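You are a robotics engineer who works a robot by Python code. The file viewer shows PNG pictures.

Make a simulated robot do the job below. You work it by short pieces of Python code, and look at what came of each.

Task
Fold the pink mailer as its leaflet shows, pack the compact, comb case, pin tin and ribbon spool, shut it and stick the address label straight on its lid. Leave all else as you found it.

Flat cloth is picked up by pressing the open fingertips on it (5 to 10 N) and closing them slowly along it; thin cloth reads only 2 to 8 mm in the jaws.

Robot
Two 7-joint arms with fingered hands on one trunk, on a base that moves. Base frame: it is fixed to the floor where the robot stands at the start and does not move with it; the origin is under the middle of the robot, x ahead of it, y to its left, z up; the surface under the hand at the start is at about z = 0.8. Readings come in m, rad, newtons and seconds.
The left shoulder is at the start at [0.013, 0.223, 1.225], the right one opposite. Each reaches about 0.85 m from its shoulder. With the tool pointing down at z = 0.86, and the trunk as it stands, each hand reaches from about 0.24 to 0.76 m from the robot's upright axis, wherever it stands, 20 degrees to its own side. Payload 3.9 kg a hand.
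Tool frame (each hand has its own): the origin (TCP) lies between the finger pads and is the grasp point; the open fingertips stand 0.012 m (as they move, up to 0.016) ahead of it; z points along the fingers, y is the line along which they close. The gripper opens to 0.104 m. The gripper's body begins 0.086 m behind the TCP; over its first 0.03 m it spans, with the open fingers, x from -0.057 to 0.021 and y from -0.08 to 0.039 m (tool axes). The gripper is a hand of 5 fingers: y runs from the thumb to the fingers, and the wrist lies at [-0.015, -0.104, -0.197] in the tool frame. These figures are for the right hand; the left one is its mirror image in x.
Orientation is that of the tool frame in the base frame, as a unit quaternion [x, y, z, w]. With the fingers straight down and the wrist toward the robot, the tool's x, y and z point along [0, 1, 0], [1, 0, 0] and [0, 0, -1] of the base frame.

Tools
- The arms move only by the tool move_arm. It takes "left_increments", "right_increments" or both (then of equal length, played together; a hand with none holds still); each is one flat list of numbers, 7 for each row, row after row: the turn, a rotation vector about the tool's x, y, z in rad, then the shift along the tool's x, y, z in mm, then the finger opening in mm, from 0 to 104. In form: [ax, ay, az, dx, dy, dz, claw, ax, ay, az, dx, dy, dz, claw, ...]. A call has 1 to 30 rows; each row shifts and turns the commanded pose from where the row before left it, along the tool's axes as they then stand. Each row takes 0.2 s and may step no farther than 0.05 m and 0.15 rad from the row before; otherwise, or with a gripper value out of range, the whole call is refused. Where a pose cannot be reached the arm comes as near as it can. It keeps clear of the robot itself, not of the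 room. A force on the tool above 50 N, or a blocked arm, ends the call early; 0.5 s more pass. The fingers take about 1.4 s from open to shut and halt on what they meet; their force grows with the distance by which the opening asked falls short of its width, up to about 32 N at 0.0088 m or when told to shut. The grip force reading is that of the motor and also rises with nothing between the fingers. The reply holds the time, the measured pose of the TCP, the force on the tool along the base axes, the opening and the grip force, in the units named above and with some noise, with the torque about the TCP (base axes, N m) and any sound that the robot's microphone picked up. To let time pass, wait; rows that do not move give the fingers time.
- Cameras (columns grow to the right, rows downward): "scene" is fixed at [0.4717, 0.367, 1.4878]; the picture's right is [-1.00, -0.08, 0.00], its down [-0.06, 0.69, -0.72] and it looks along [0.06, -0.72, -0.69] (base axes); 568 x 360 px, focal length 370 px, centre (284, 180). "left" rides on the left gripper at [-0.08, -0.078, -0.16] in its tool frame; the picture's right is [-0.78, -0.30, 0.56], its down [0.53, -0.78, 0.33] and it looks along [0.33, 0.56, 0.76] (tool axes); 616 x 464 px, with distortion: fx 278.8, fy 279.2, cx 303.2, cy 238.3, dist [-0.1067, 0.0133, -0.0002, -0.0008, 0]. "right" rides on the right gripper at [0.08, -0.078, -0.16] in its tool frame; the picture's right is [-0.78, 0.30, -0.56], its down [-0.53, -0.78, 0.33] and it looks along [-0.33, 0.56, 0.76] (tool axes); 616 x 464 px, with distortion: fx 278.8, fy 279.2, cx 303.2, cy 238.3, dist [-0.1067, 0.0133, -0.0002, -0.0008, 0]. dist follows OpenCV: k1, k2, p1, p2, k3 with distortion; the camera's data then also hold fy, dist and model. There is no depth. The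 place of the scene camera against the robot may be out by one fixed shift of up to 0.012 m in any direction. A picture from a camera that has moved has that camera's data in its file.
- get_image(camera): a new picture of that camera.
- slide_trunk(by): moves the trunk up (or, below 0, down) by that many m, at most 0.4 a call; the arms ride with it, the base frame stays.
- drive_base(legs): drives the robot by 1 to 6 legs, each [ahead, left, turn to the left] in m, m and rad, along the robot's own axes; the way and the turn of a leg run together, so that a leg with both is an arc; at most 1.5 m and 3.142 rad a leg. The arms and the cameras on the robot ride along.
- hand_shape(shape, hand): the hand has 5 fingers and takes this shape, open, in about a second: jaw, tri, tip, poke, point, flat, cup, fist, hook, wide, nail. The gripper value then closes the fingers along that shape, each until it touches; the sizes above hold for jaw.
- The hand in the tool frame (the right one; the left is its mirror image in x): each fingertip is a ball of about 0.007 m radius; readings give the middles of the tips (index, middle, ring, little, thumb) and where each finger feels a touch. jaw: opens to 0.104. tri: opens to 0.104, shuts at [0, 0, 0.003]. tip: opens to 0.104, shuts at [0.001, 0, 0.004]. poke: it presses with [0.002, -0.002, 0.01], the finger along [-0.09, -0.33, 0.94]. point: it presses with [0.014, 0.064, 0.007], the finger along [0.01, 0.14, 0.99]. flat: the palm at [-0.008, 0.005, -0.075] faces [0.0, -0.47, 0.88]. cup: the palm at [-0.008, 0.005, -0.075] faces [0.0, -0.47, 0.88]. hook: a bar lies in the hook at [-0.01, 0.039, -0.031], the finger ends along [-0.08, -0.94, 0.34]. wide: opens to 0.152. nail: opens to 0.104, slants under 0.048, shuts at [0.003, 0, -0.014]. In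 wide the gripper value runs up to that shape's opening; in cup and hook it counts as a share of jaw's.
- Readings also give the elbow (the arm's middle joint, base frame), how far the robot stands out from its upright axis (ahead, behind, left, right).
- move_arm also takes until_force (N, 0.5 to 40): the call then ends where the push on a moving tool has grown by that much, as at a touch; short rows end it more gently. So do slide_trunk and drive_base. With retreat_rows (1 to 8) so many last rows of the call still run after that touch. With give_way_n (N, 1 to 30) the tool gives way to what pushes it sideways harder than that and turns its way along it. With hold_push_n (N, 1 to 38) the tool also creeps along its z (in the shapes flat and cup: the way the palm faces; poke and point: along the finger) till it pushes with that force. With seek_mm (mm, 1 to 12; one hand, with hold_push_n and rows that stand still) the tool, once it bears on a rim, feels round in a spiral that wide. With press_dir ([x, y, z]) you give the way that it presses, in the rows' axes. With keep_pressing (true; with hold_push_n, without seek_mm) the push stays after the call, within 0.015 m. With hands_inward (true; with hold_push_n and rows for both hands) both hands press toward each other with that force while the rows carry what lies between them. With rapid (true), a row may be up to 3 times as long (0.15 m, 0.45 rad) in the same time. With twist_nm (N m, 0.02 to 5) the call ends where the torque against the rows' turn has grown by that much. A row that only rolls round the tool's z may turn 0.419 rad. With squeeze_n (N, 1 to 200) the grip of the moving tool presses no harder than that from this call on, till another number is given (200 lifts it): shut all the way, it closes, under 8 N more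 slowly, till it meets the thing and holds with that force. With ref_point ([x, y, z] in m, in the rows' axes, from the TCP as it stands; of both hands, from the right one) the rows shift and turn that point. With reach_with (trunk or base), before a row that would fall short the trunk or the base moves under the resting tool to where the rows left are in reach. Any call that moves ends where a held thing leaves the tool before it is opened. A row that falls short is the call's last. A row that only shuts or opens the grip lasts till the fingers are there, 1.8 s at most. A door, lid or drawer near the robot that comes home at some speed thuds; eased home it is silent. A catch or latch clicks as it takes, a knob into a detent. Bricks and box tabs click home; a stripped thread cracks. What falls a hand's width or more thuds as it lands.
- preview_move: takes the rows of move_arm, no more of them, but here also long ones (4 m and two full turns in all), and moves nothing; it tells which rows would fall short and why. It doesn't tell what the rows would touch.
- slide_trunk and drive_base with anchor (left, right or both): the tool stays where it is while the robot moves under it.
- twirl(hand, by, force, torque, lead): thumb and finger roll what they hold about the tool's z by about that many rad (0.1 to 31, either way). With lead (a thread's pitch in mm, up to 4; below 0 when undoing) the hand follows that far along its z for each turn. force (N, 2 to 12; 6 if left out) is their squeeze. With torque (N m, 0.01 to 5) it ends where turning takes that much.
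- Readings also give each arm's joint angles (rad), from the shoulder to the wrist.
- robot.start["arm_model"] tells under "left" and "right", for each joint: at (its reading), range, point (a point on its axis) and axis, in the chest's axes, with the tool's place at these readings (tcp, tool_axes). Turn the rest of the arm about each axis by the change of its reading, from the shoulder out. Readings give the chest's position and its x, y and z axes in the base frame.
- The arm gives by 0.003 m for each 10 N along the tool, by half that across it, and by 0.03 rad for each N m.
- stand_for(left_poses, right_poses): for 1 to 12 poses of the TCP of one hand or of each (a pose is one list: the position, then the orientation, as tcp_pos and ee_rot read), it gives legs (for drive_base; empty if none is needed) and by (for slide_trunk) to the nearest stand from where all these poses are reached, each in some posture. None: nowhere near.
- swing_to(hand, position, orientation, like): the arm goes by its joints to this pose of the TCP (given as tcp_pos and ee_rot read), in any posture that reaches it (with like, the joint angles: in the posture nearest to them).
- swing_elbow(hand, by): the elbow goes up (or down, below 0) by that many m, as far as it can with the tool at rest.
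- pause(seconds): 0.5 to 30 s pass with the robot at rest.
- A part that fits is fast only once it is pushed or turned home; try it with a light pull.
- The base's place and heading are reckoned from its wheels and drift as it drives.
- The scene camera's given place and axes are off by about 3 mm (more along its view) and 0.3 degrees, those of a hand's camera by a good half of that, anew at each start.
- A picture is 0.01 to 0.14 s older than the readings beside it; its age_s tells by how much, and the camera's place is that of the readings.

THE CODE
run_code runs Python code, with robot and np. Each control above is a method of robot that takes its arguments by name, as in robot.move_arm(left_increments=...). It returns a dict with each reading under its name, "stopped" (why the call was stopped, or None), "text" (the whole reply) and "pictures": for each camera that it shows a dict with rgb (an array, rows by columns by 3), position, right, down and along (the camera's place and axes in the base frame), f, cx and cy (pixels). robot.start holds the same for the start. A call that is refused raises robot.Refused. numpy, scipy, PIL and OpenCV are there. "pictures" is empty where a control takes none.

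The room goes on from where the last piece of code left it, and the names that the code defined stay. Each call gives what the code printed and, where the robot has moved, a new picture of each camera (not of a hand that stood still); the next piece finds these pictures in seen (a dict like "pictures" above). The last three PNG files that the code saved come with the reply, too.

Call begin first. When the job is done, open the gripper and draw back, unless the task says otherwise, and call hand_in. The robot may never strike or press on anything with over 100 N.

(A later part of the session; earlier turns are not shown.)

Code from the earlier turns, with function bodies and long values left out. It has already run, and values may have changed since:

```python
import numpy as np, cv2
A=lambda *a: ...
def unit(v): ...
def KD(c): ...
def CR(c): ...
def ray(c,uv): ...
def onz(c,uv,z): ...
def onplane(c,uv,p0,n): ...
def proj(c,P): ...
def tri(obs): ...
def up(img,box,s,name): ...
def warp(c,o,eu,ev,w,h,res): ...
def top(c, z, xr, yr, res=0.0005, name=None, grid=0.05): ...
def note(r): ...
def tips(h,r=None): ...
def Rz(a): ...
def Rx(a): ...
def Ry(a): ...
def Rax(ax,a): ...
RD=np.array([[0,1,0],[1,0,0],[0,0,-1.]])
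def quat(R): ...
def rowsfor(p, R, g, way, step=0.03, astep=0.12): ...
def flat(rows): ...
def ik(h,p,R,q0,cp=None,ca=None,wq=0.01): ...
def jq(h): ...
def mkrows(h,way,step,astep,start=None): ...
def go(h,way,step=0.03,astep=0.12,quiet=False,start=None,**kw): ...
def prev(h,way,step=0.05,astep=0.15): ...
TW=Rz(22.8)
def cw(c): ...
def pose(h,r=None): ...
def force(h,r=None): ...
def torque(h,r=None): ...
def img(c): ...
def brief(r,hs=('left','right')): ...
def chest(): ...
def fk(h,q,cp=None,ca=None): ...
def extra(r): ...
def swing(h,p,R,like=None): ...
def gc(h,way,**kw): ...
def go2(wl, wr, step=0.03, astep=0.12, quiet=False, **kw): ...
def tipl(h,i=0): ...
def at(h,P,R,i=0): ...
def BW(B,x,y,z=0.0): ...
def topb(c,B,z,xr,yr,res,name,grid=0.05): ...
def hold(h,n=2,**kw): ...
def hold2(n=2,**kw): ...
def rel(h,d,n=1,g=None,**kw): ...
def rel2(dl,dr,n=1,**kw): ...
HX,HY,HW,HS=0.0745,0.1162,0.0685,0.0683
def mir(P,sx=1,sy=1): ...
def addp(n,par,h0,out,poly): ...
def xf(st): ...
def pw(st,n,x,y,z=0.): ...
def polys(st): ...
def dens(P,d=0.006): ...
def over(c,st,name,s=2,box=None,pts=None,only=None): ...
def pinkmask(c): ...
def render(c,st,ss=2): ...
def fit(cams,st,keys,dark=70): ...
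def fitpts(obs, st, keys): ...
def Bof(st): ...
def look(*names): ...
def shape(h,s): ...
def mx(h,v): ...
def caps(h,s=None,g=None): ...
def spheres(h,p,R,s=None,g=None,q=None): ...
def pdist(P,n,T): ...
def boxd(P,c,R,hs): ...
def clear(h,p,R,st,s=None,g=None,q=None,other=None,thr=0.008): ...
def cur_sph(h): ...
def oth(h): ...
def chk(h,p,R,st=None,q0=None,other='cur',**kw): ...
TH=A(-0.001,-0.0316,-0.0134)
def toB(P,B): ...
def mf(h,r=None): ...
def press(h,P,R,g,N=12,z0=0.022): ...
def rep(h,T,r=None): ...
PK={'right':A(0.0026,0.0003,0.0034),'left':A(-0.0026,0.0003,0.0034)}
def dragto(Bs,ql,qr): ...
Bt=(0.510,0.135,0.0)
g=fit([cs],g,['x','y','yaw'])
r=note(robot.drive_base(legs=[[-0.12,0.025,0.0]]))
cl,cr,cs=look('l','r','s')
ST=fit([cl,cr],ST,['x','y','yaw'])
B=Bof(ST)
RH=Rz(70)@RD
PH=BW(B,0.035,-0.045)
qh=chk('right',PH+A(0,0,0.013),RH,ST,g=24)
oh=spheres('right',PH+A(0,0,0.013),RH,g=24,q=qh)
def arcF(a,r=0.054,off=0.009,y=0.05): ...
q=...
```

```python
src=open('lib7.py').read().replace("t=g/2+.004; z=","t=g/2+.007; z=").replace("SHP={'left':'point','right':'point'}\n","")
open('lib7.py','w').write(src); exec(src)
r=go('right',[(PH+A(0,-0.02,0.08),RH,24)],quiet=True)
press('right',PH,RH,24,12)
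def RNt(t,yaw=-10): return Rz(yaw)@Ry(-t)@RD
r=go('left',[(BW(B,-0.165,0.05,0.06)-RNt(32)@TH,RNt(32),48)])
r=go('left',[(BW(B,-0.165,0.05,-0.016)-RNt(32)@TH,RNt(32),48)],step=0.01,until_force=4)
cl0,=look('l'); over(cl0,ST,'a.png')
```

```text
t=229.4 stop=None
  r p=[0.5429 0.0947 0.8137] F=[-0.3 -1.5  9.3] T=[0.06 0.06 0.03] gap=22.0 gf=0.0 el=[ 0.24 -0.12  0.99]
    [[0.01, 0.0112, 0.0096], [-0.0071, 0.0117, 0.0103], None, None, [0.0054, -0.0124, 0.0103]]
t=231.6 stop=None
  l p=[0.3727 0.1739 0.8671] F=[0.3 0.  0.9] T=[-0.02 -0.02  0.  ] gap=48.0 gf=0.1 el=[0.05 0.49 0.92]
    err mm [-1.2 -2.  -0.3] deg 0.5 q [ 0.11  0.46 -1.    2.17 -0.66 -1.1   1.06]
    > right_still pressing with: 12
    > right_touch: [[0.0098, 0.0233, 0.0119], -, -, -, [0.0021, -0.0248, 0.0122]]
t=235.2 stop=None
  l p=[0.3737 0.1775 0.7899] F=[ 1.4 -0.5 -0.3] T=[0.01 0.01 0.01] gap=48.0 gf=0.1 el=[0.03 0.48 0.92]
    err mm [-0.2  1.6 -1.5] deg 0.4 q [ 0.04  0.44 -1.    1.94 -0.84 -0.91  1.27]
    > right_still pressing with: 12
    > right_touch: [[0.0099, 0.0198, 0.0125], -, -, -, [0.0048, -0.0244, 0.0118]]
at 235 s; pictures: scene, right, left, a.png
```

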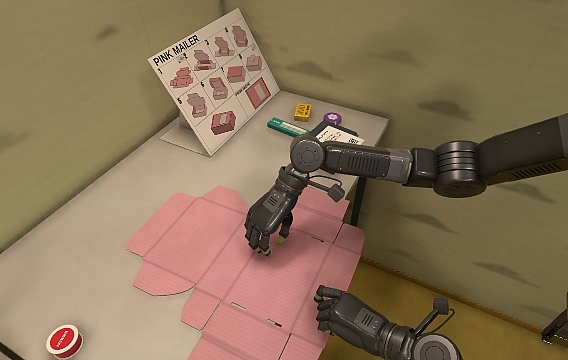

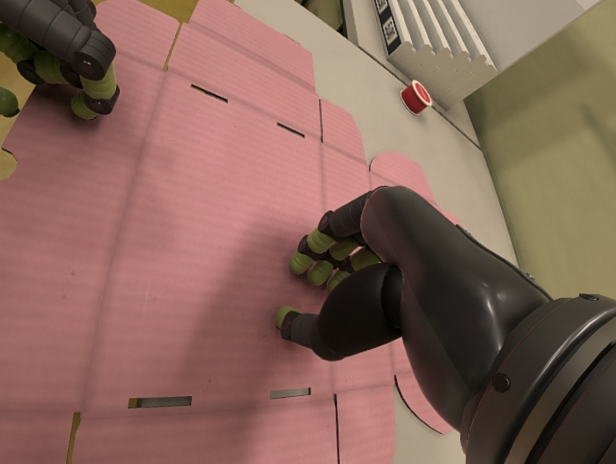

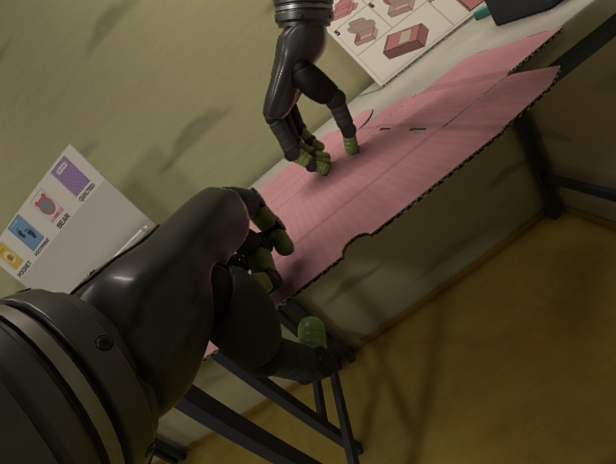

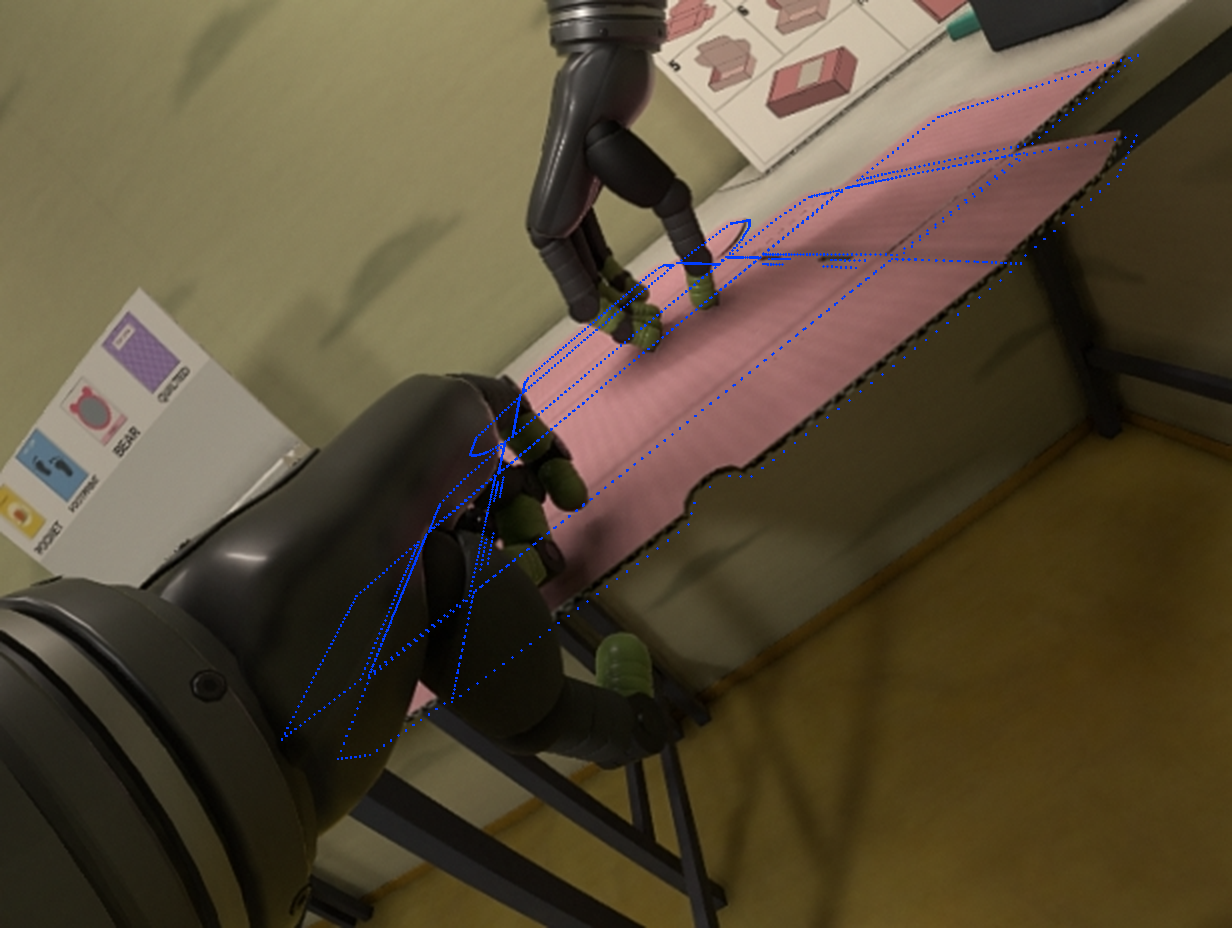

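```python
r=go('left',[(BW(B,-0.128,0.05,-0.015)-RNt(32)@TH,RNt(32),48)],step=0.01,quiet=True); rep('left',TH)
for a,t in ((10,29),(25,25),(40,21),(55,17)):
    r=go('left',[(arcF(a,0.052)-RNt(t)@TH,RNt(t),48)],step=0.006,quiet=True); r=hold('left',3); print(a,end=' '); rep('left',TH)
cl,cr=look('l','r'); g=dict(ST); g['F']=55; g=fit([cr,cl],g,['x','y','yaw','F']); print(g); over(cr,g,'a.png')
```

```text
[-127.4   49.3  -14.6] F [-1.4  1.2  0.3] [(4, [0.0048, -0.0422, -0.033])]
10 [-126.7   49.7    0.2] F [-1.3  0.1 -2.9] [(4, [-0.0007, -0.0281, -0.0191])]
25 [-123.7   50.6   12.6] F [-2.8  2.2 -3.1] [(4, [-0.001, -0.0276, -0.0192])]
40 [-122.    51.1   25.9] F [-4.   2.5 -3.6] [(4, [-0.0013, -0.0286, -0.0196])]
55 [-113.7   50.    34.5] F [-6.   3.5 -3.2] [(4, [-0.0004, -0.027, -0.0184])]
{'x': 0.5027, 'y': 0.1389, 'yaw': -0.6528, 'F': 39.9836}
at 245 s; pictures: scene, right, left, a.png
```

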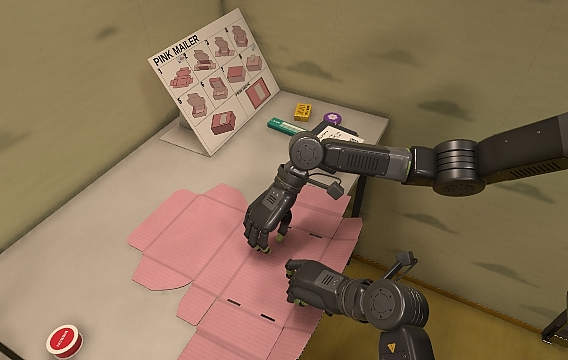

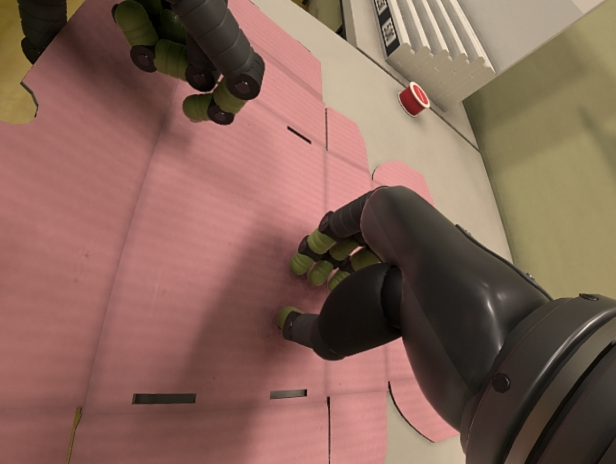

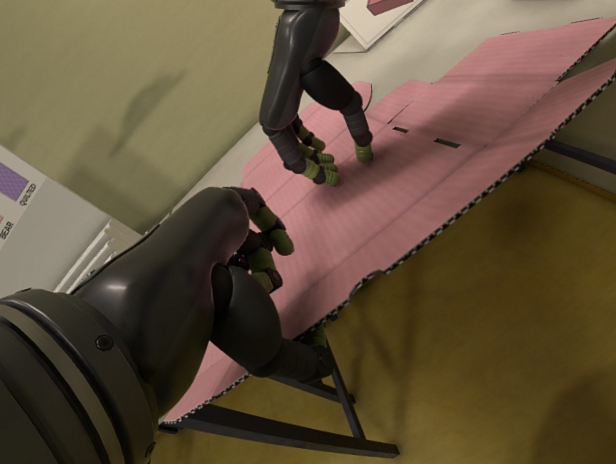

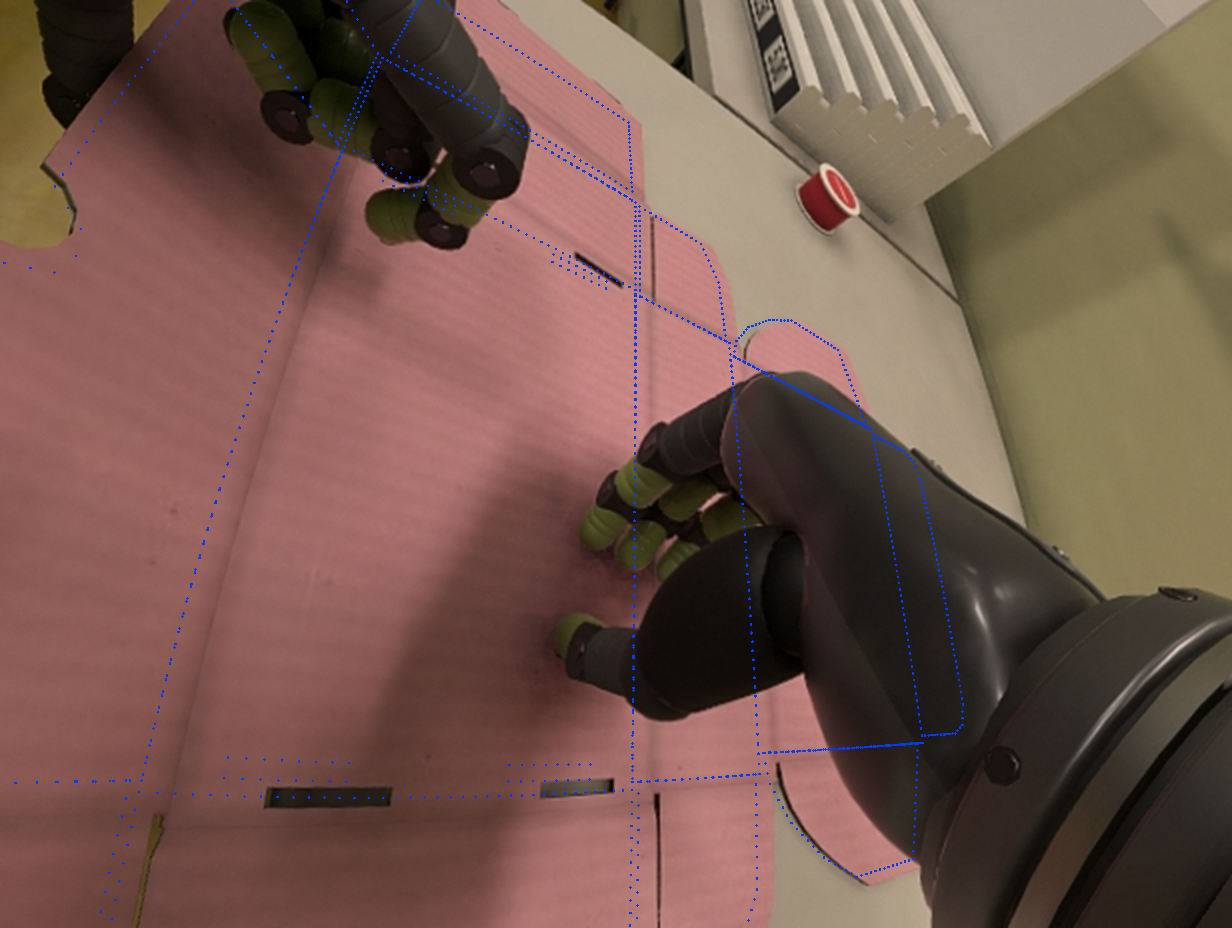

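```python
r=hold('right',8,hold_push_n=28,keep_pressing=True); brief(r); extra(r)
cl,cr=look('l','r'); over(cr,None,'a.png',2); over(cl,None,'b.png',2)
```

```text
t=246.5 stop=None
  l p=[0.4269 0.1748 0.8346] F=[-2.3  0.5 -4.8] T=[-0.04 -0.16 -0.01] gap=48.0 gf=0.0 el=[0.12 0.47 0.94]
  r p=[0.5471 0.0925 0.816 ] F=[ 4.1 -2.4 26.5] T=[-0.48  0.26  0.09] gap=25.1 gf=0.0 el=[ 0.24 -0.12  1.  ]
    > left_mean force: [-1.7, 2.43, -6.16]
    > left_touch: [-, -, -, -, [0.0, -0.0261, -0.0171]]
    > right_mean force: [3.89, -3.69, 22.77]
    > right_still pressing with: 28
    > right_touch: [[0.0103, 0.0199, 0.0122], -, -, -, [0.0045, -0.0244, 0.0116]]
at 247 s; pictures: scene, right, a.png, b.png
```

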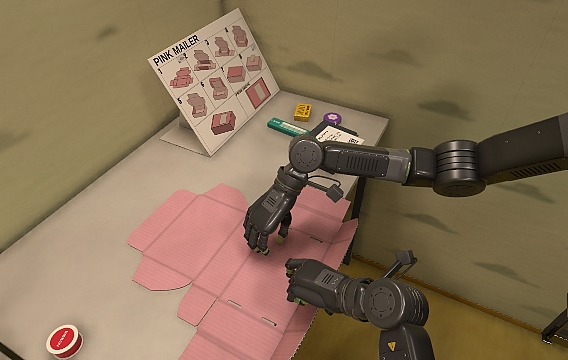

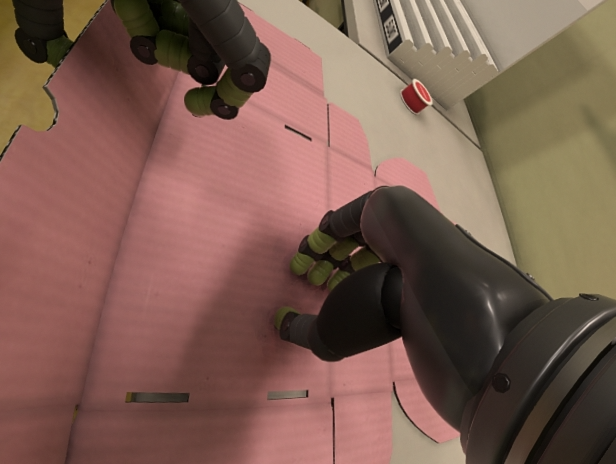

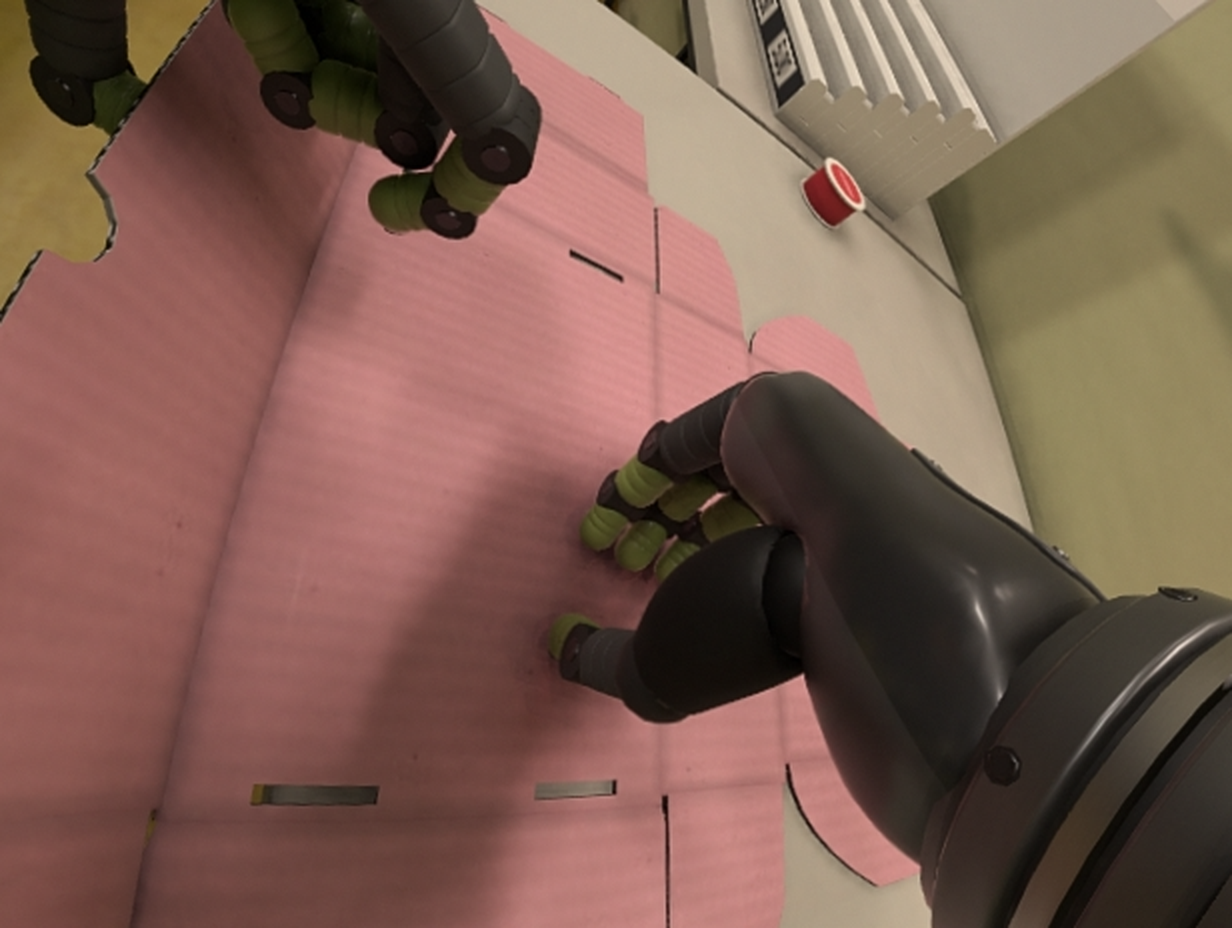

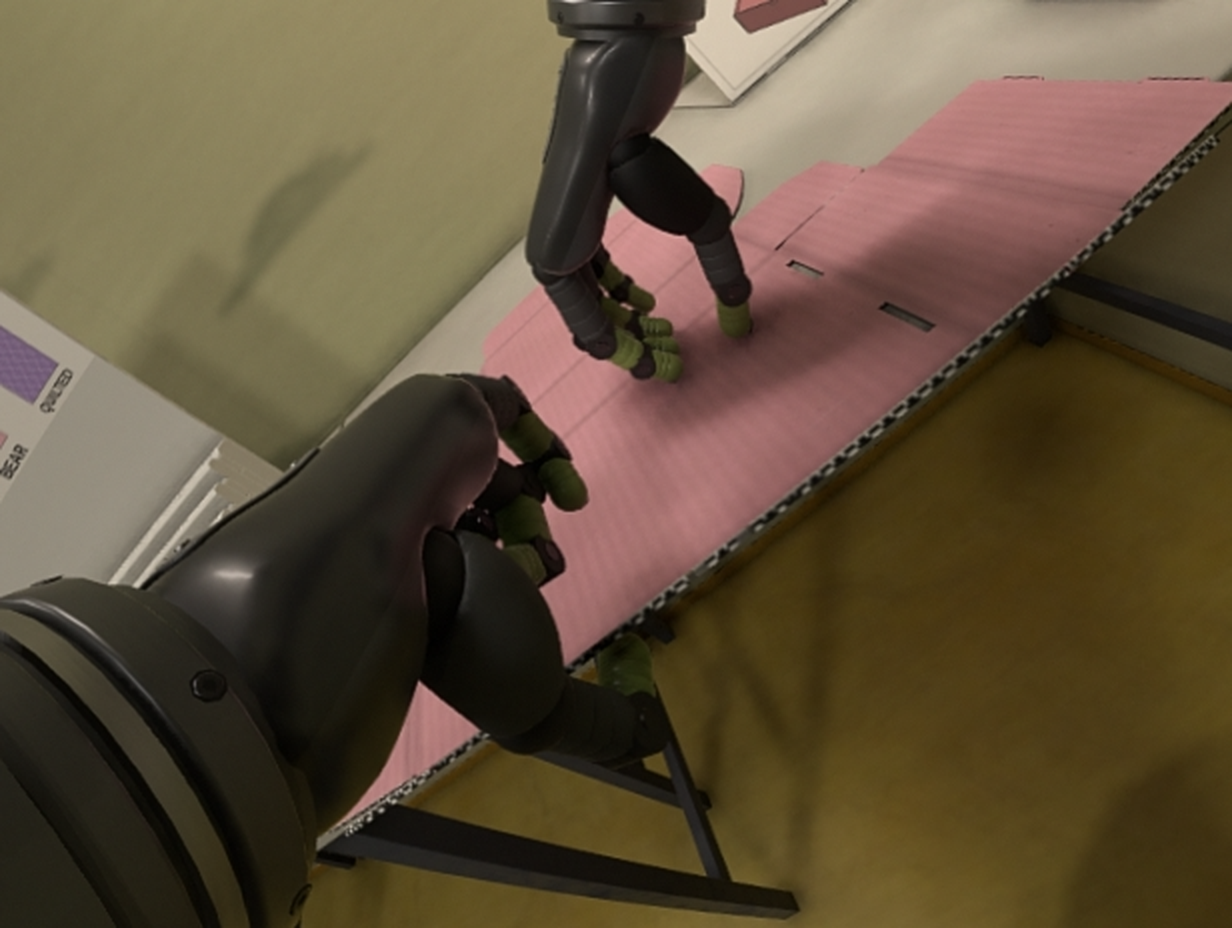

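```python
SL={'FR':(-.0405,-.1095),'KR':(.0405,-.1095),'FL':(-.0405,.1095),'KL':(.0405,.1095)}
g=fitpts([(cr,(157.5,397.3),'base',SL['FR']),(cr,(287.7,394.5),'base',SL['KR']),(cr,(298,133),'base',SL['KL']),(cl,(453,158),'base',SL['FR']),(cl,(402.5,134),'base',SL['KR']),
  (cr,(44.5,86),'F',(-.143,.012)),(cr,(21,125),'F',(-.143,-.012))],dict(ST,F=55),['x','y','yaw','F']); print(g); ST=g; B=Bof(ST)
for a,t in ((70,14),(85,12),(100,10)):
    r=go('left',[(arcF(a,0.055,y=0.04)-RNt(t)@TH,RNt(t),48)],step=0.006,quiet=True); r=hold('left',3); print(a,end=' '); rep('left',TH)
cr1,=look('r')
r=go('left',[(arcF(85,0.056,y=0.04)-RNt(10)@TH,RNt(10),48),(arcF(70,0.058,y=0.04)-RNt(10)@TH,RNt(10),48)],step=0.006,quiet=True); r=hold('left',3); rep('left',TH)
cl,cr=look('l','r'); over(cr1,None,'a.png',2); over(cr,None,'b.png',2)
```

```text
res px [-2.2 -3.8 -1.1 -3.2 -1.6  3.   2.8  1.7 -0.2  0.8  1.7  2.1 -0.2  3.9]
{'x': 0.5092, 'y': 0.1362, 'yaw': -0.2373, 'F': 47.7496}
70 [-102.9   39.    48.4] F [-2.9  1.  -3.1] [(4, [-0.0001, -0.0264, -0.0153])]
85 [-89.2  40.5  53.7] F [-3.5 -0.3 -2.2] [(4, [0.0016, -0.026, -0.0121])]
100 [-71.5  39.6  55.2] F [-3.8  0.8 -0.6] [(4, [0.0019, -0.027, -0.0063])]
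[-102.7   41.4   49.8] F [-0.5 -0.1  0.1] [(4, [-0.0002, -0.0255, -0.0151])]
at 256 s; pictures: scene, left, a.png, b.png
```

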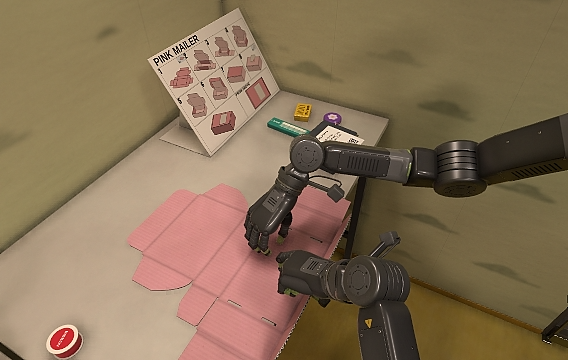

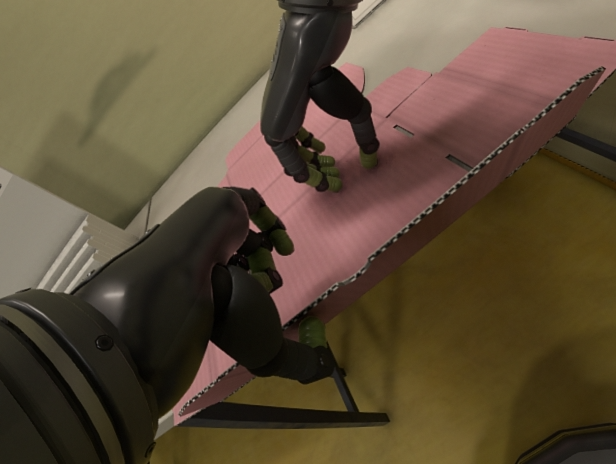

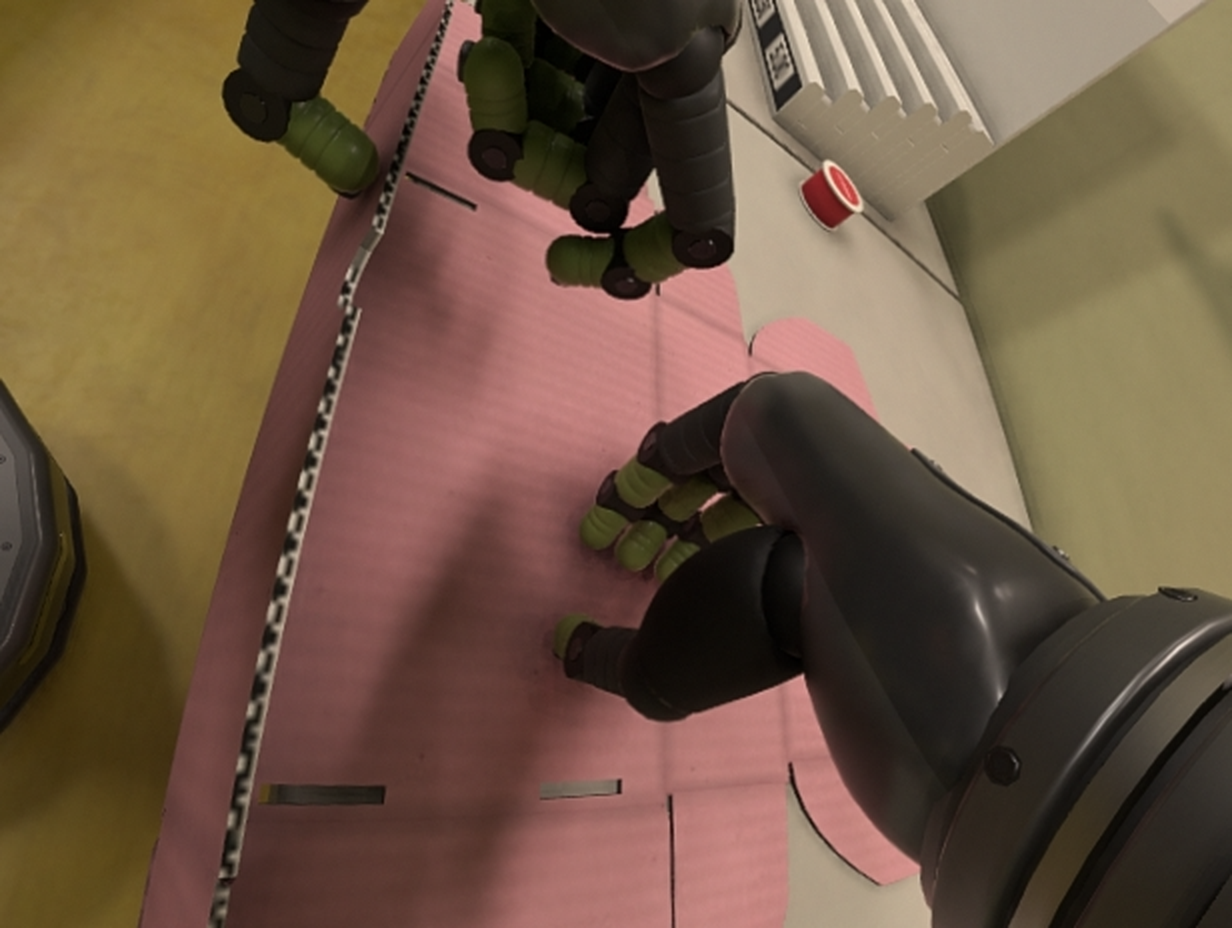

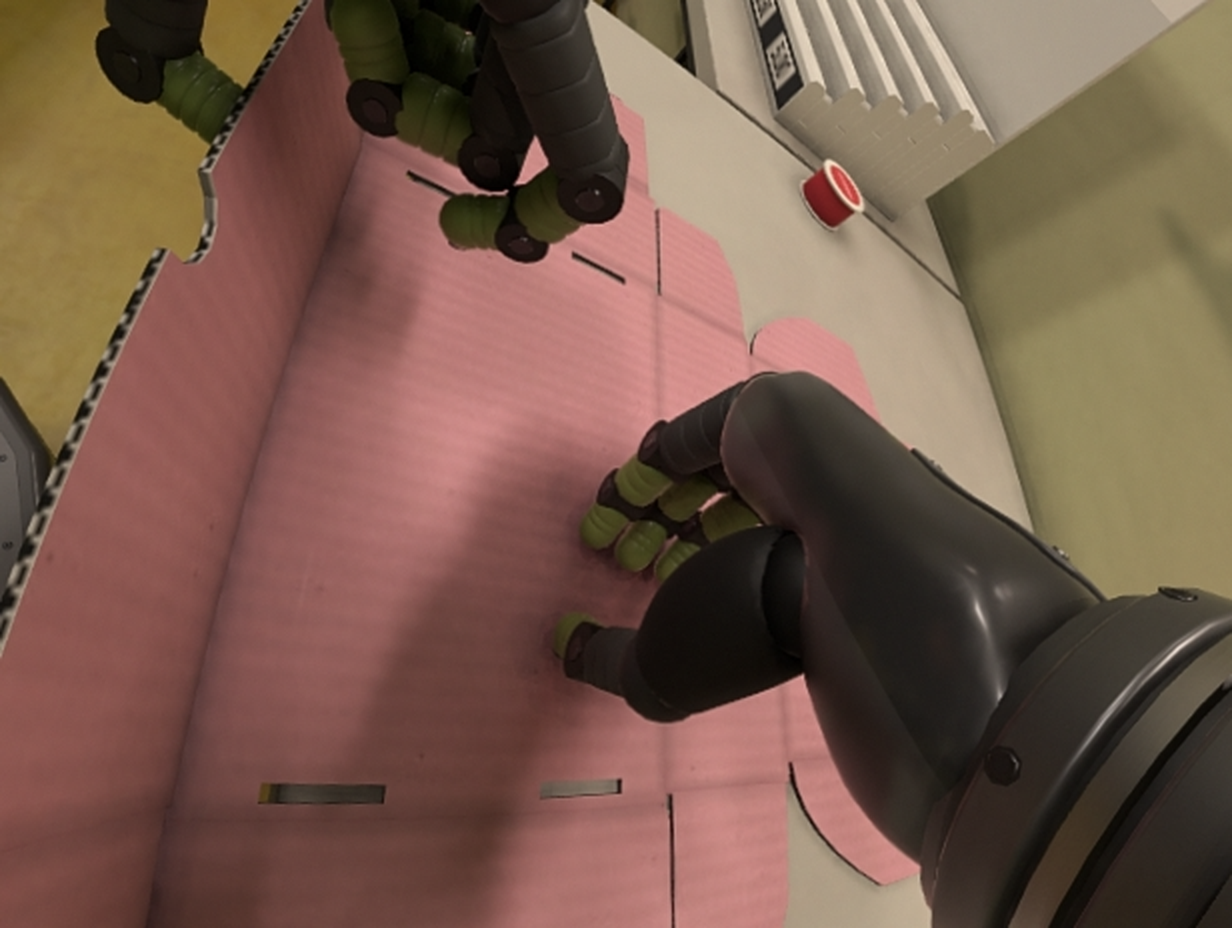

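```python
B=(0.5105,0.136,-0.2); ST.update(x=B[0],y=B[1],yaw=B[2])
R0=RNt(10,0)
chk('left',arcF(126,0.055,y=0.07)-R0@TH,R0,dict(ST,F=126),g=48)
r=go('left',[(arcF(62,0.056,y=0.07)-R0@TH,R0,48)],step=0.01,quiet=True)
r=go('left',[(arcF(a,0.055,y=0.07)-R0@TH,R0,48) for a in (75,88,100,112,125)],step=0.007,quiet=True); r=hold('left',5); rep('left',TH)
cl1,cr1=look('l','r')
r=go('left',[(arcF(a,0.056,y=0.07)-R0@TH,R0,48) for a in (112,100,88,72)],step=0.007,quiet=True); r=hold('left',3); rep('left',TH)
cl,cr=look('l','r'); over(cr1,dict(ST,F=122),'a.png',2,only=['F','base']); over(cr,dict(ST,F=90),'b.png',2,only=['F','base'])
```

```text
p [0.495 0.207 0.843] ik 0.0mm 0.0deg [ 0.51  0.32 -0.85  1.77 -0.03 -1.32  0.89] el [0.17 0.45 0.95] {'thumb-F': -4}
[-50.4  70.   49.6] F [-4.8  0.5  1.1] [(4, [0.0018, -0.0255, -0.0063])]
[-100.8   69.2   47. ] F [0.3 0.2 0.1] None
at 265 s; pictures: scene, left, a.png, b.png
```

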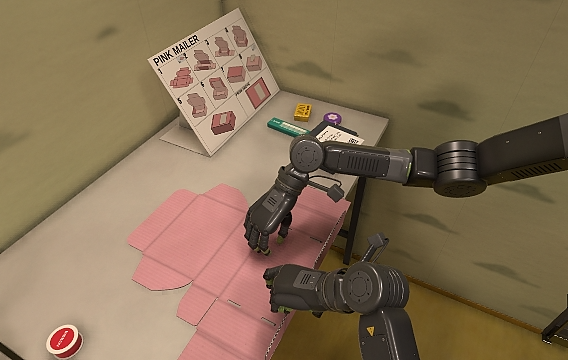

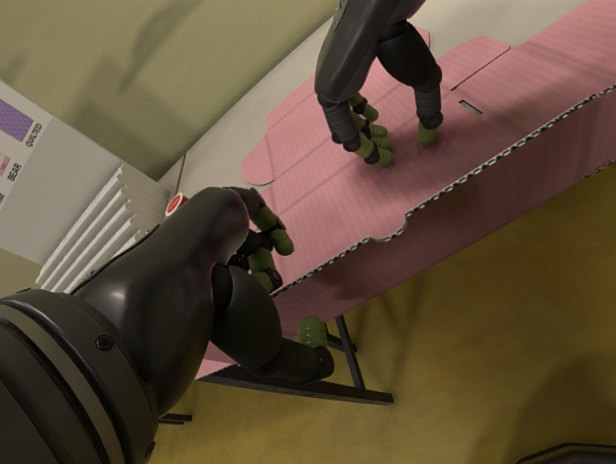

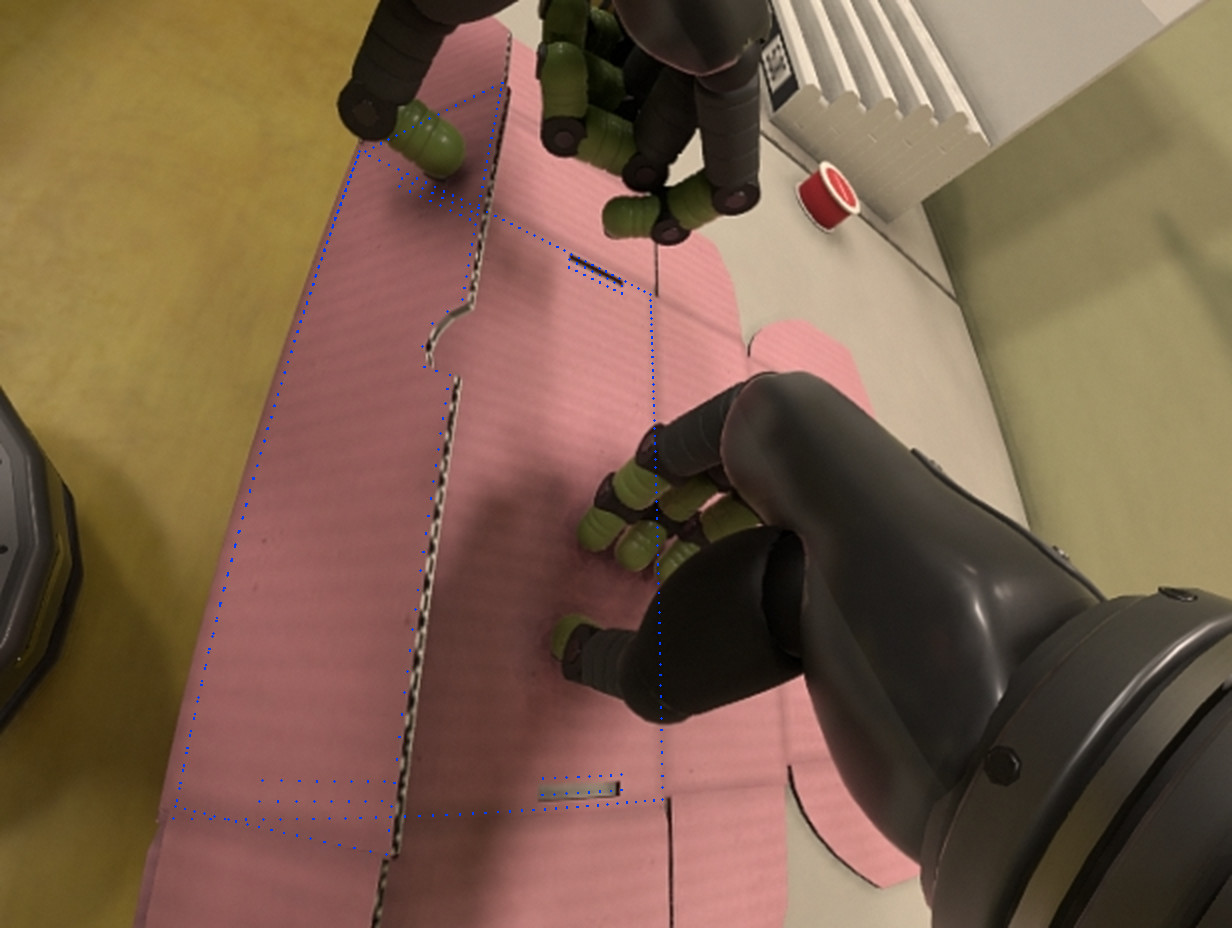

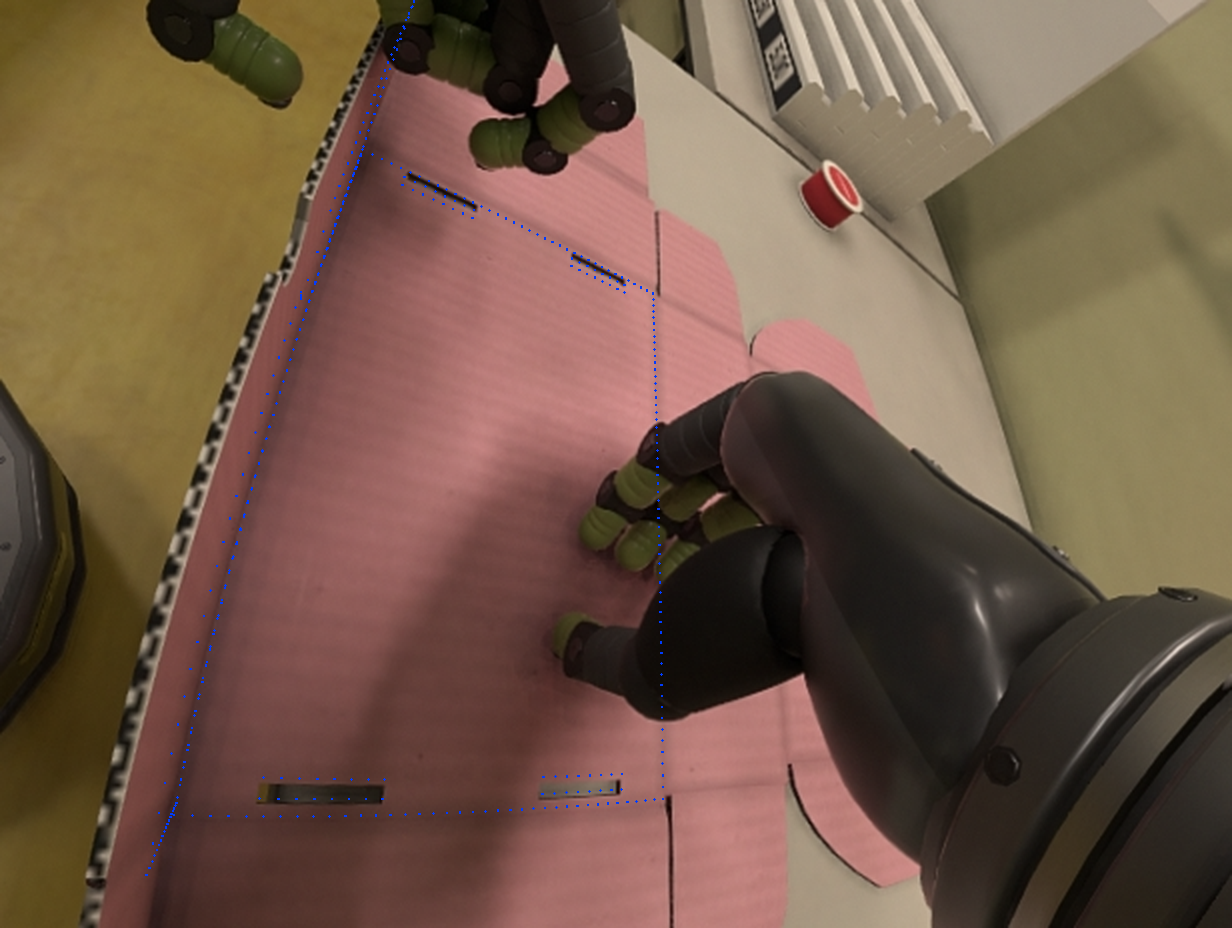

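```python
print(fitpts([(cr,(136,137),'F',(-.143,-.012)),(cr,(153,96),'F',(-.143,.012)),(cl,(366,239.5),'F',(-.143,.012)),(cl,(406,214.5),'F',(-.143,-.012))],dict(ST,F=85),['F']))
r=go('left',[(arcF(a,0.055,y=0.07)-R0@TH,R0,48) for a in (88,100,112,122,131)],step=0.007,quiet=True); r=hold('left',5); rep('left',TH)
r=go('left',[(arcF(a,0.056,y=0.07)-R0@TH,R0,48) for a in (118,105,92,76)],step=0.007,quiet=True); r=hold('left',3); rep('left',TH)
cl,cr=look('l','r'); over(cl,dict(ST,F=90),'a.png',2,only=['F','base']); over(cr,dict(ST,F=90),'b.png',2,only=['F','base'])
```

```text
res px [1.9 4.4 0.8 4.4 3.8 2.6 4.4 2.6]
{'x': 0.5105, 'y': 0.136, 'yaw': -0.2, 'F': 86.0548}
[-46.2  69.8  47.8] F [-3.8 -0.   1.2] [(4, [0.0034, -0.0269, -0.0065])]
[-95.9  69.1  51.5] F [-0.1 -0.1  1.8] [(1, [0.0104, -0.0015, -0.0238])]
at 272 s; pictures: scene, left, a.png, b.png
```

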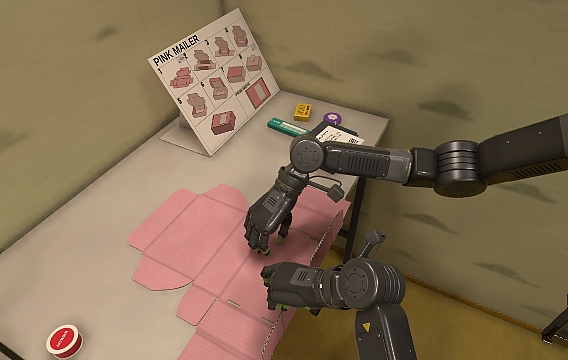

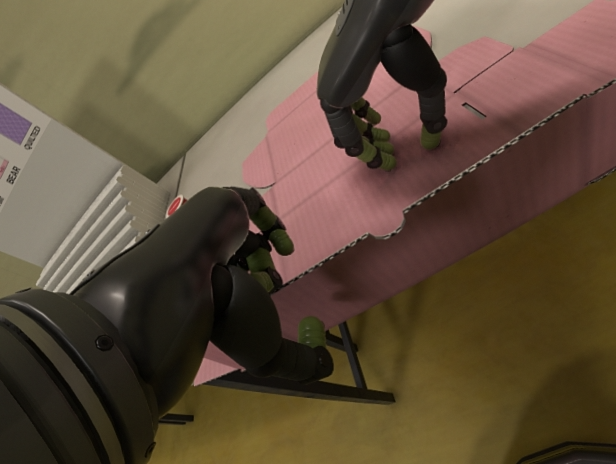

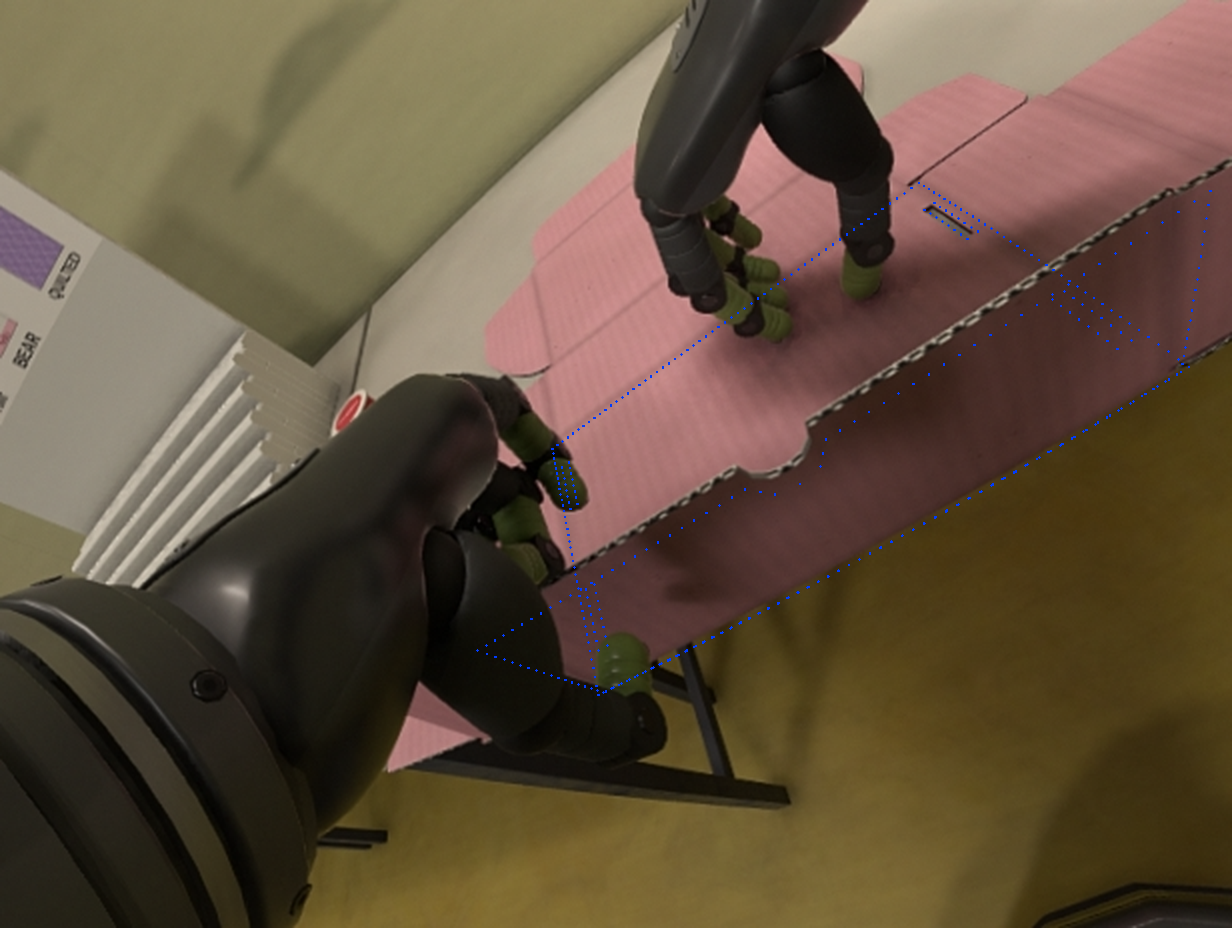

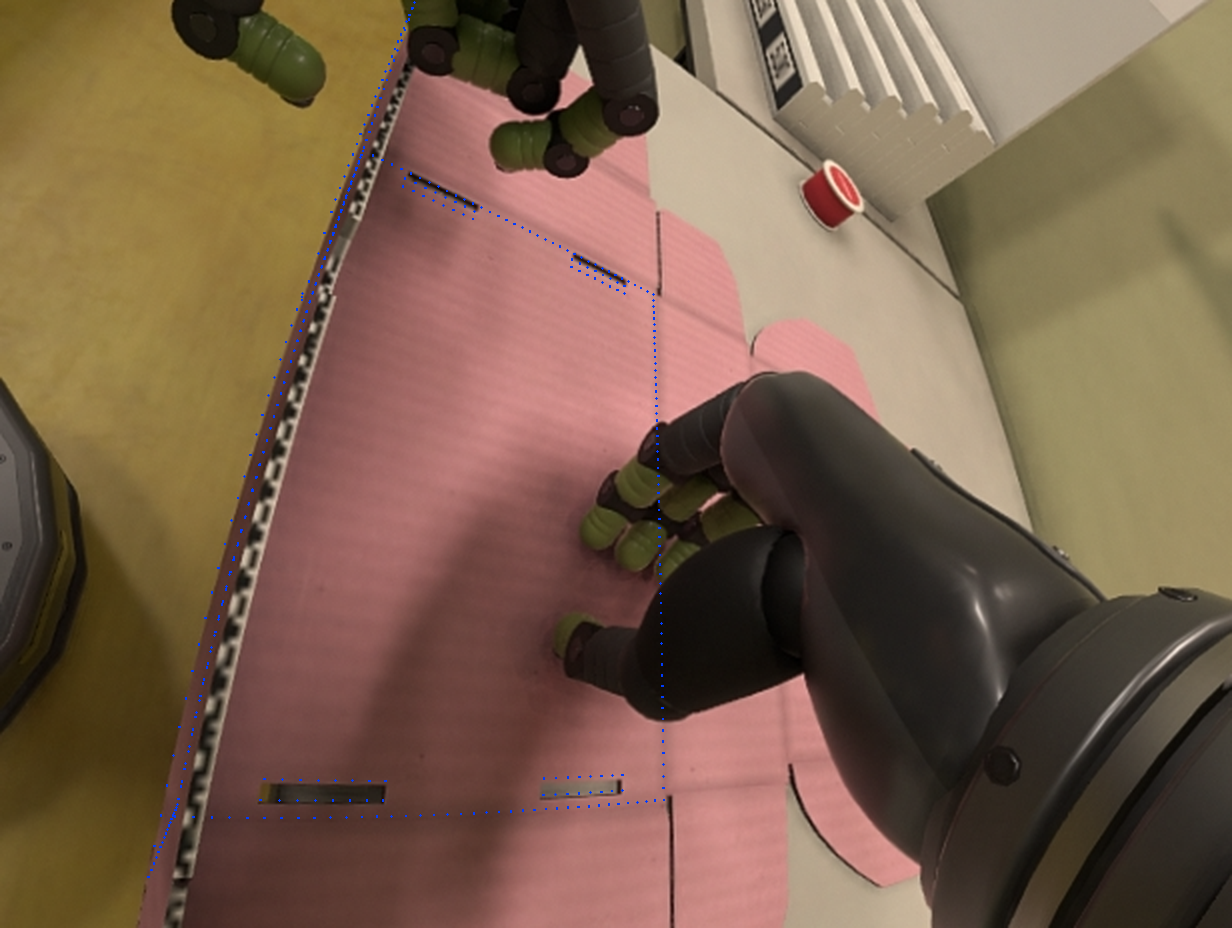

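```python
r=rel('left',(0.003,0,0.02),2); r=rel('left',(0.0,0.02,0.04),2); brief(r)
cl,cr=look('l','r'); over(cl,dict(ST,F=90),'a.png',2,only=['F','base']); over(cr,dict(ST,F=90),'b.png',2,only=['F','base'])
```

```text
t=273.8 stop=None
  l p=[0.4516 0.2284 0.9049] F=[-0.5 -0.6 -0.4] T=[0.01 0.   0.01] gap=47.6 gf=0.0 el=[0.16 0.47 0.96]
  r p=[0.5449 0.0921 0.8148] F=[ 0.4 -3.3 27.8] T=[-0.25  0.22  0.09] gap=23.4 gf=0.0 el=[ 0.24 -0.12  1.  ]
at 274 s; pictures: scene, left, a.png, b.png
```

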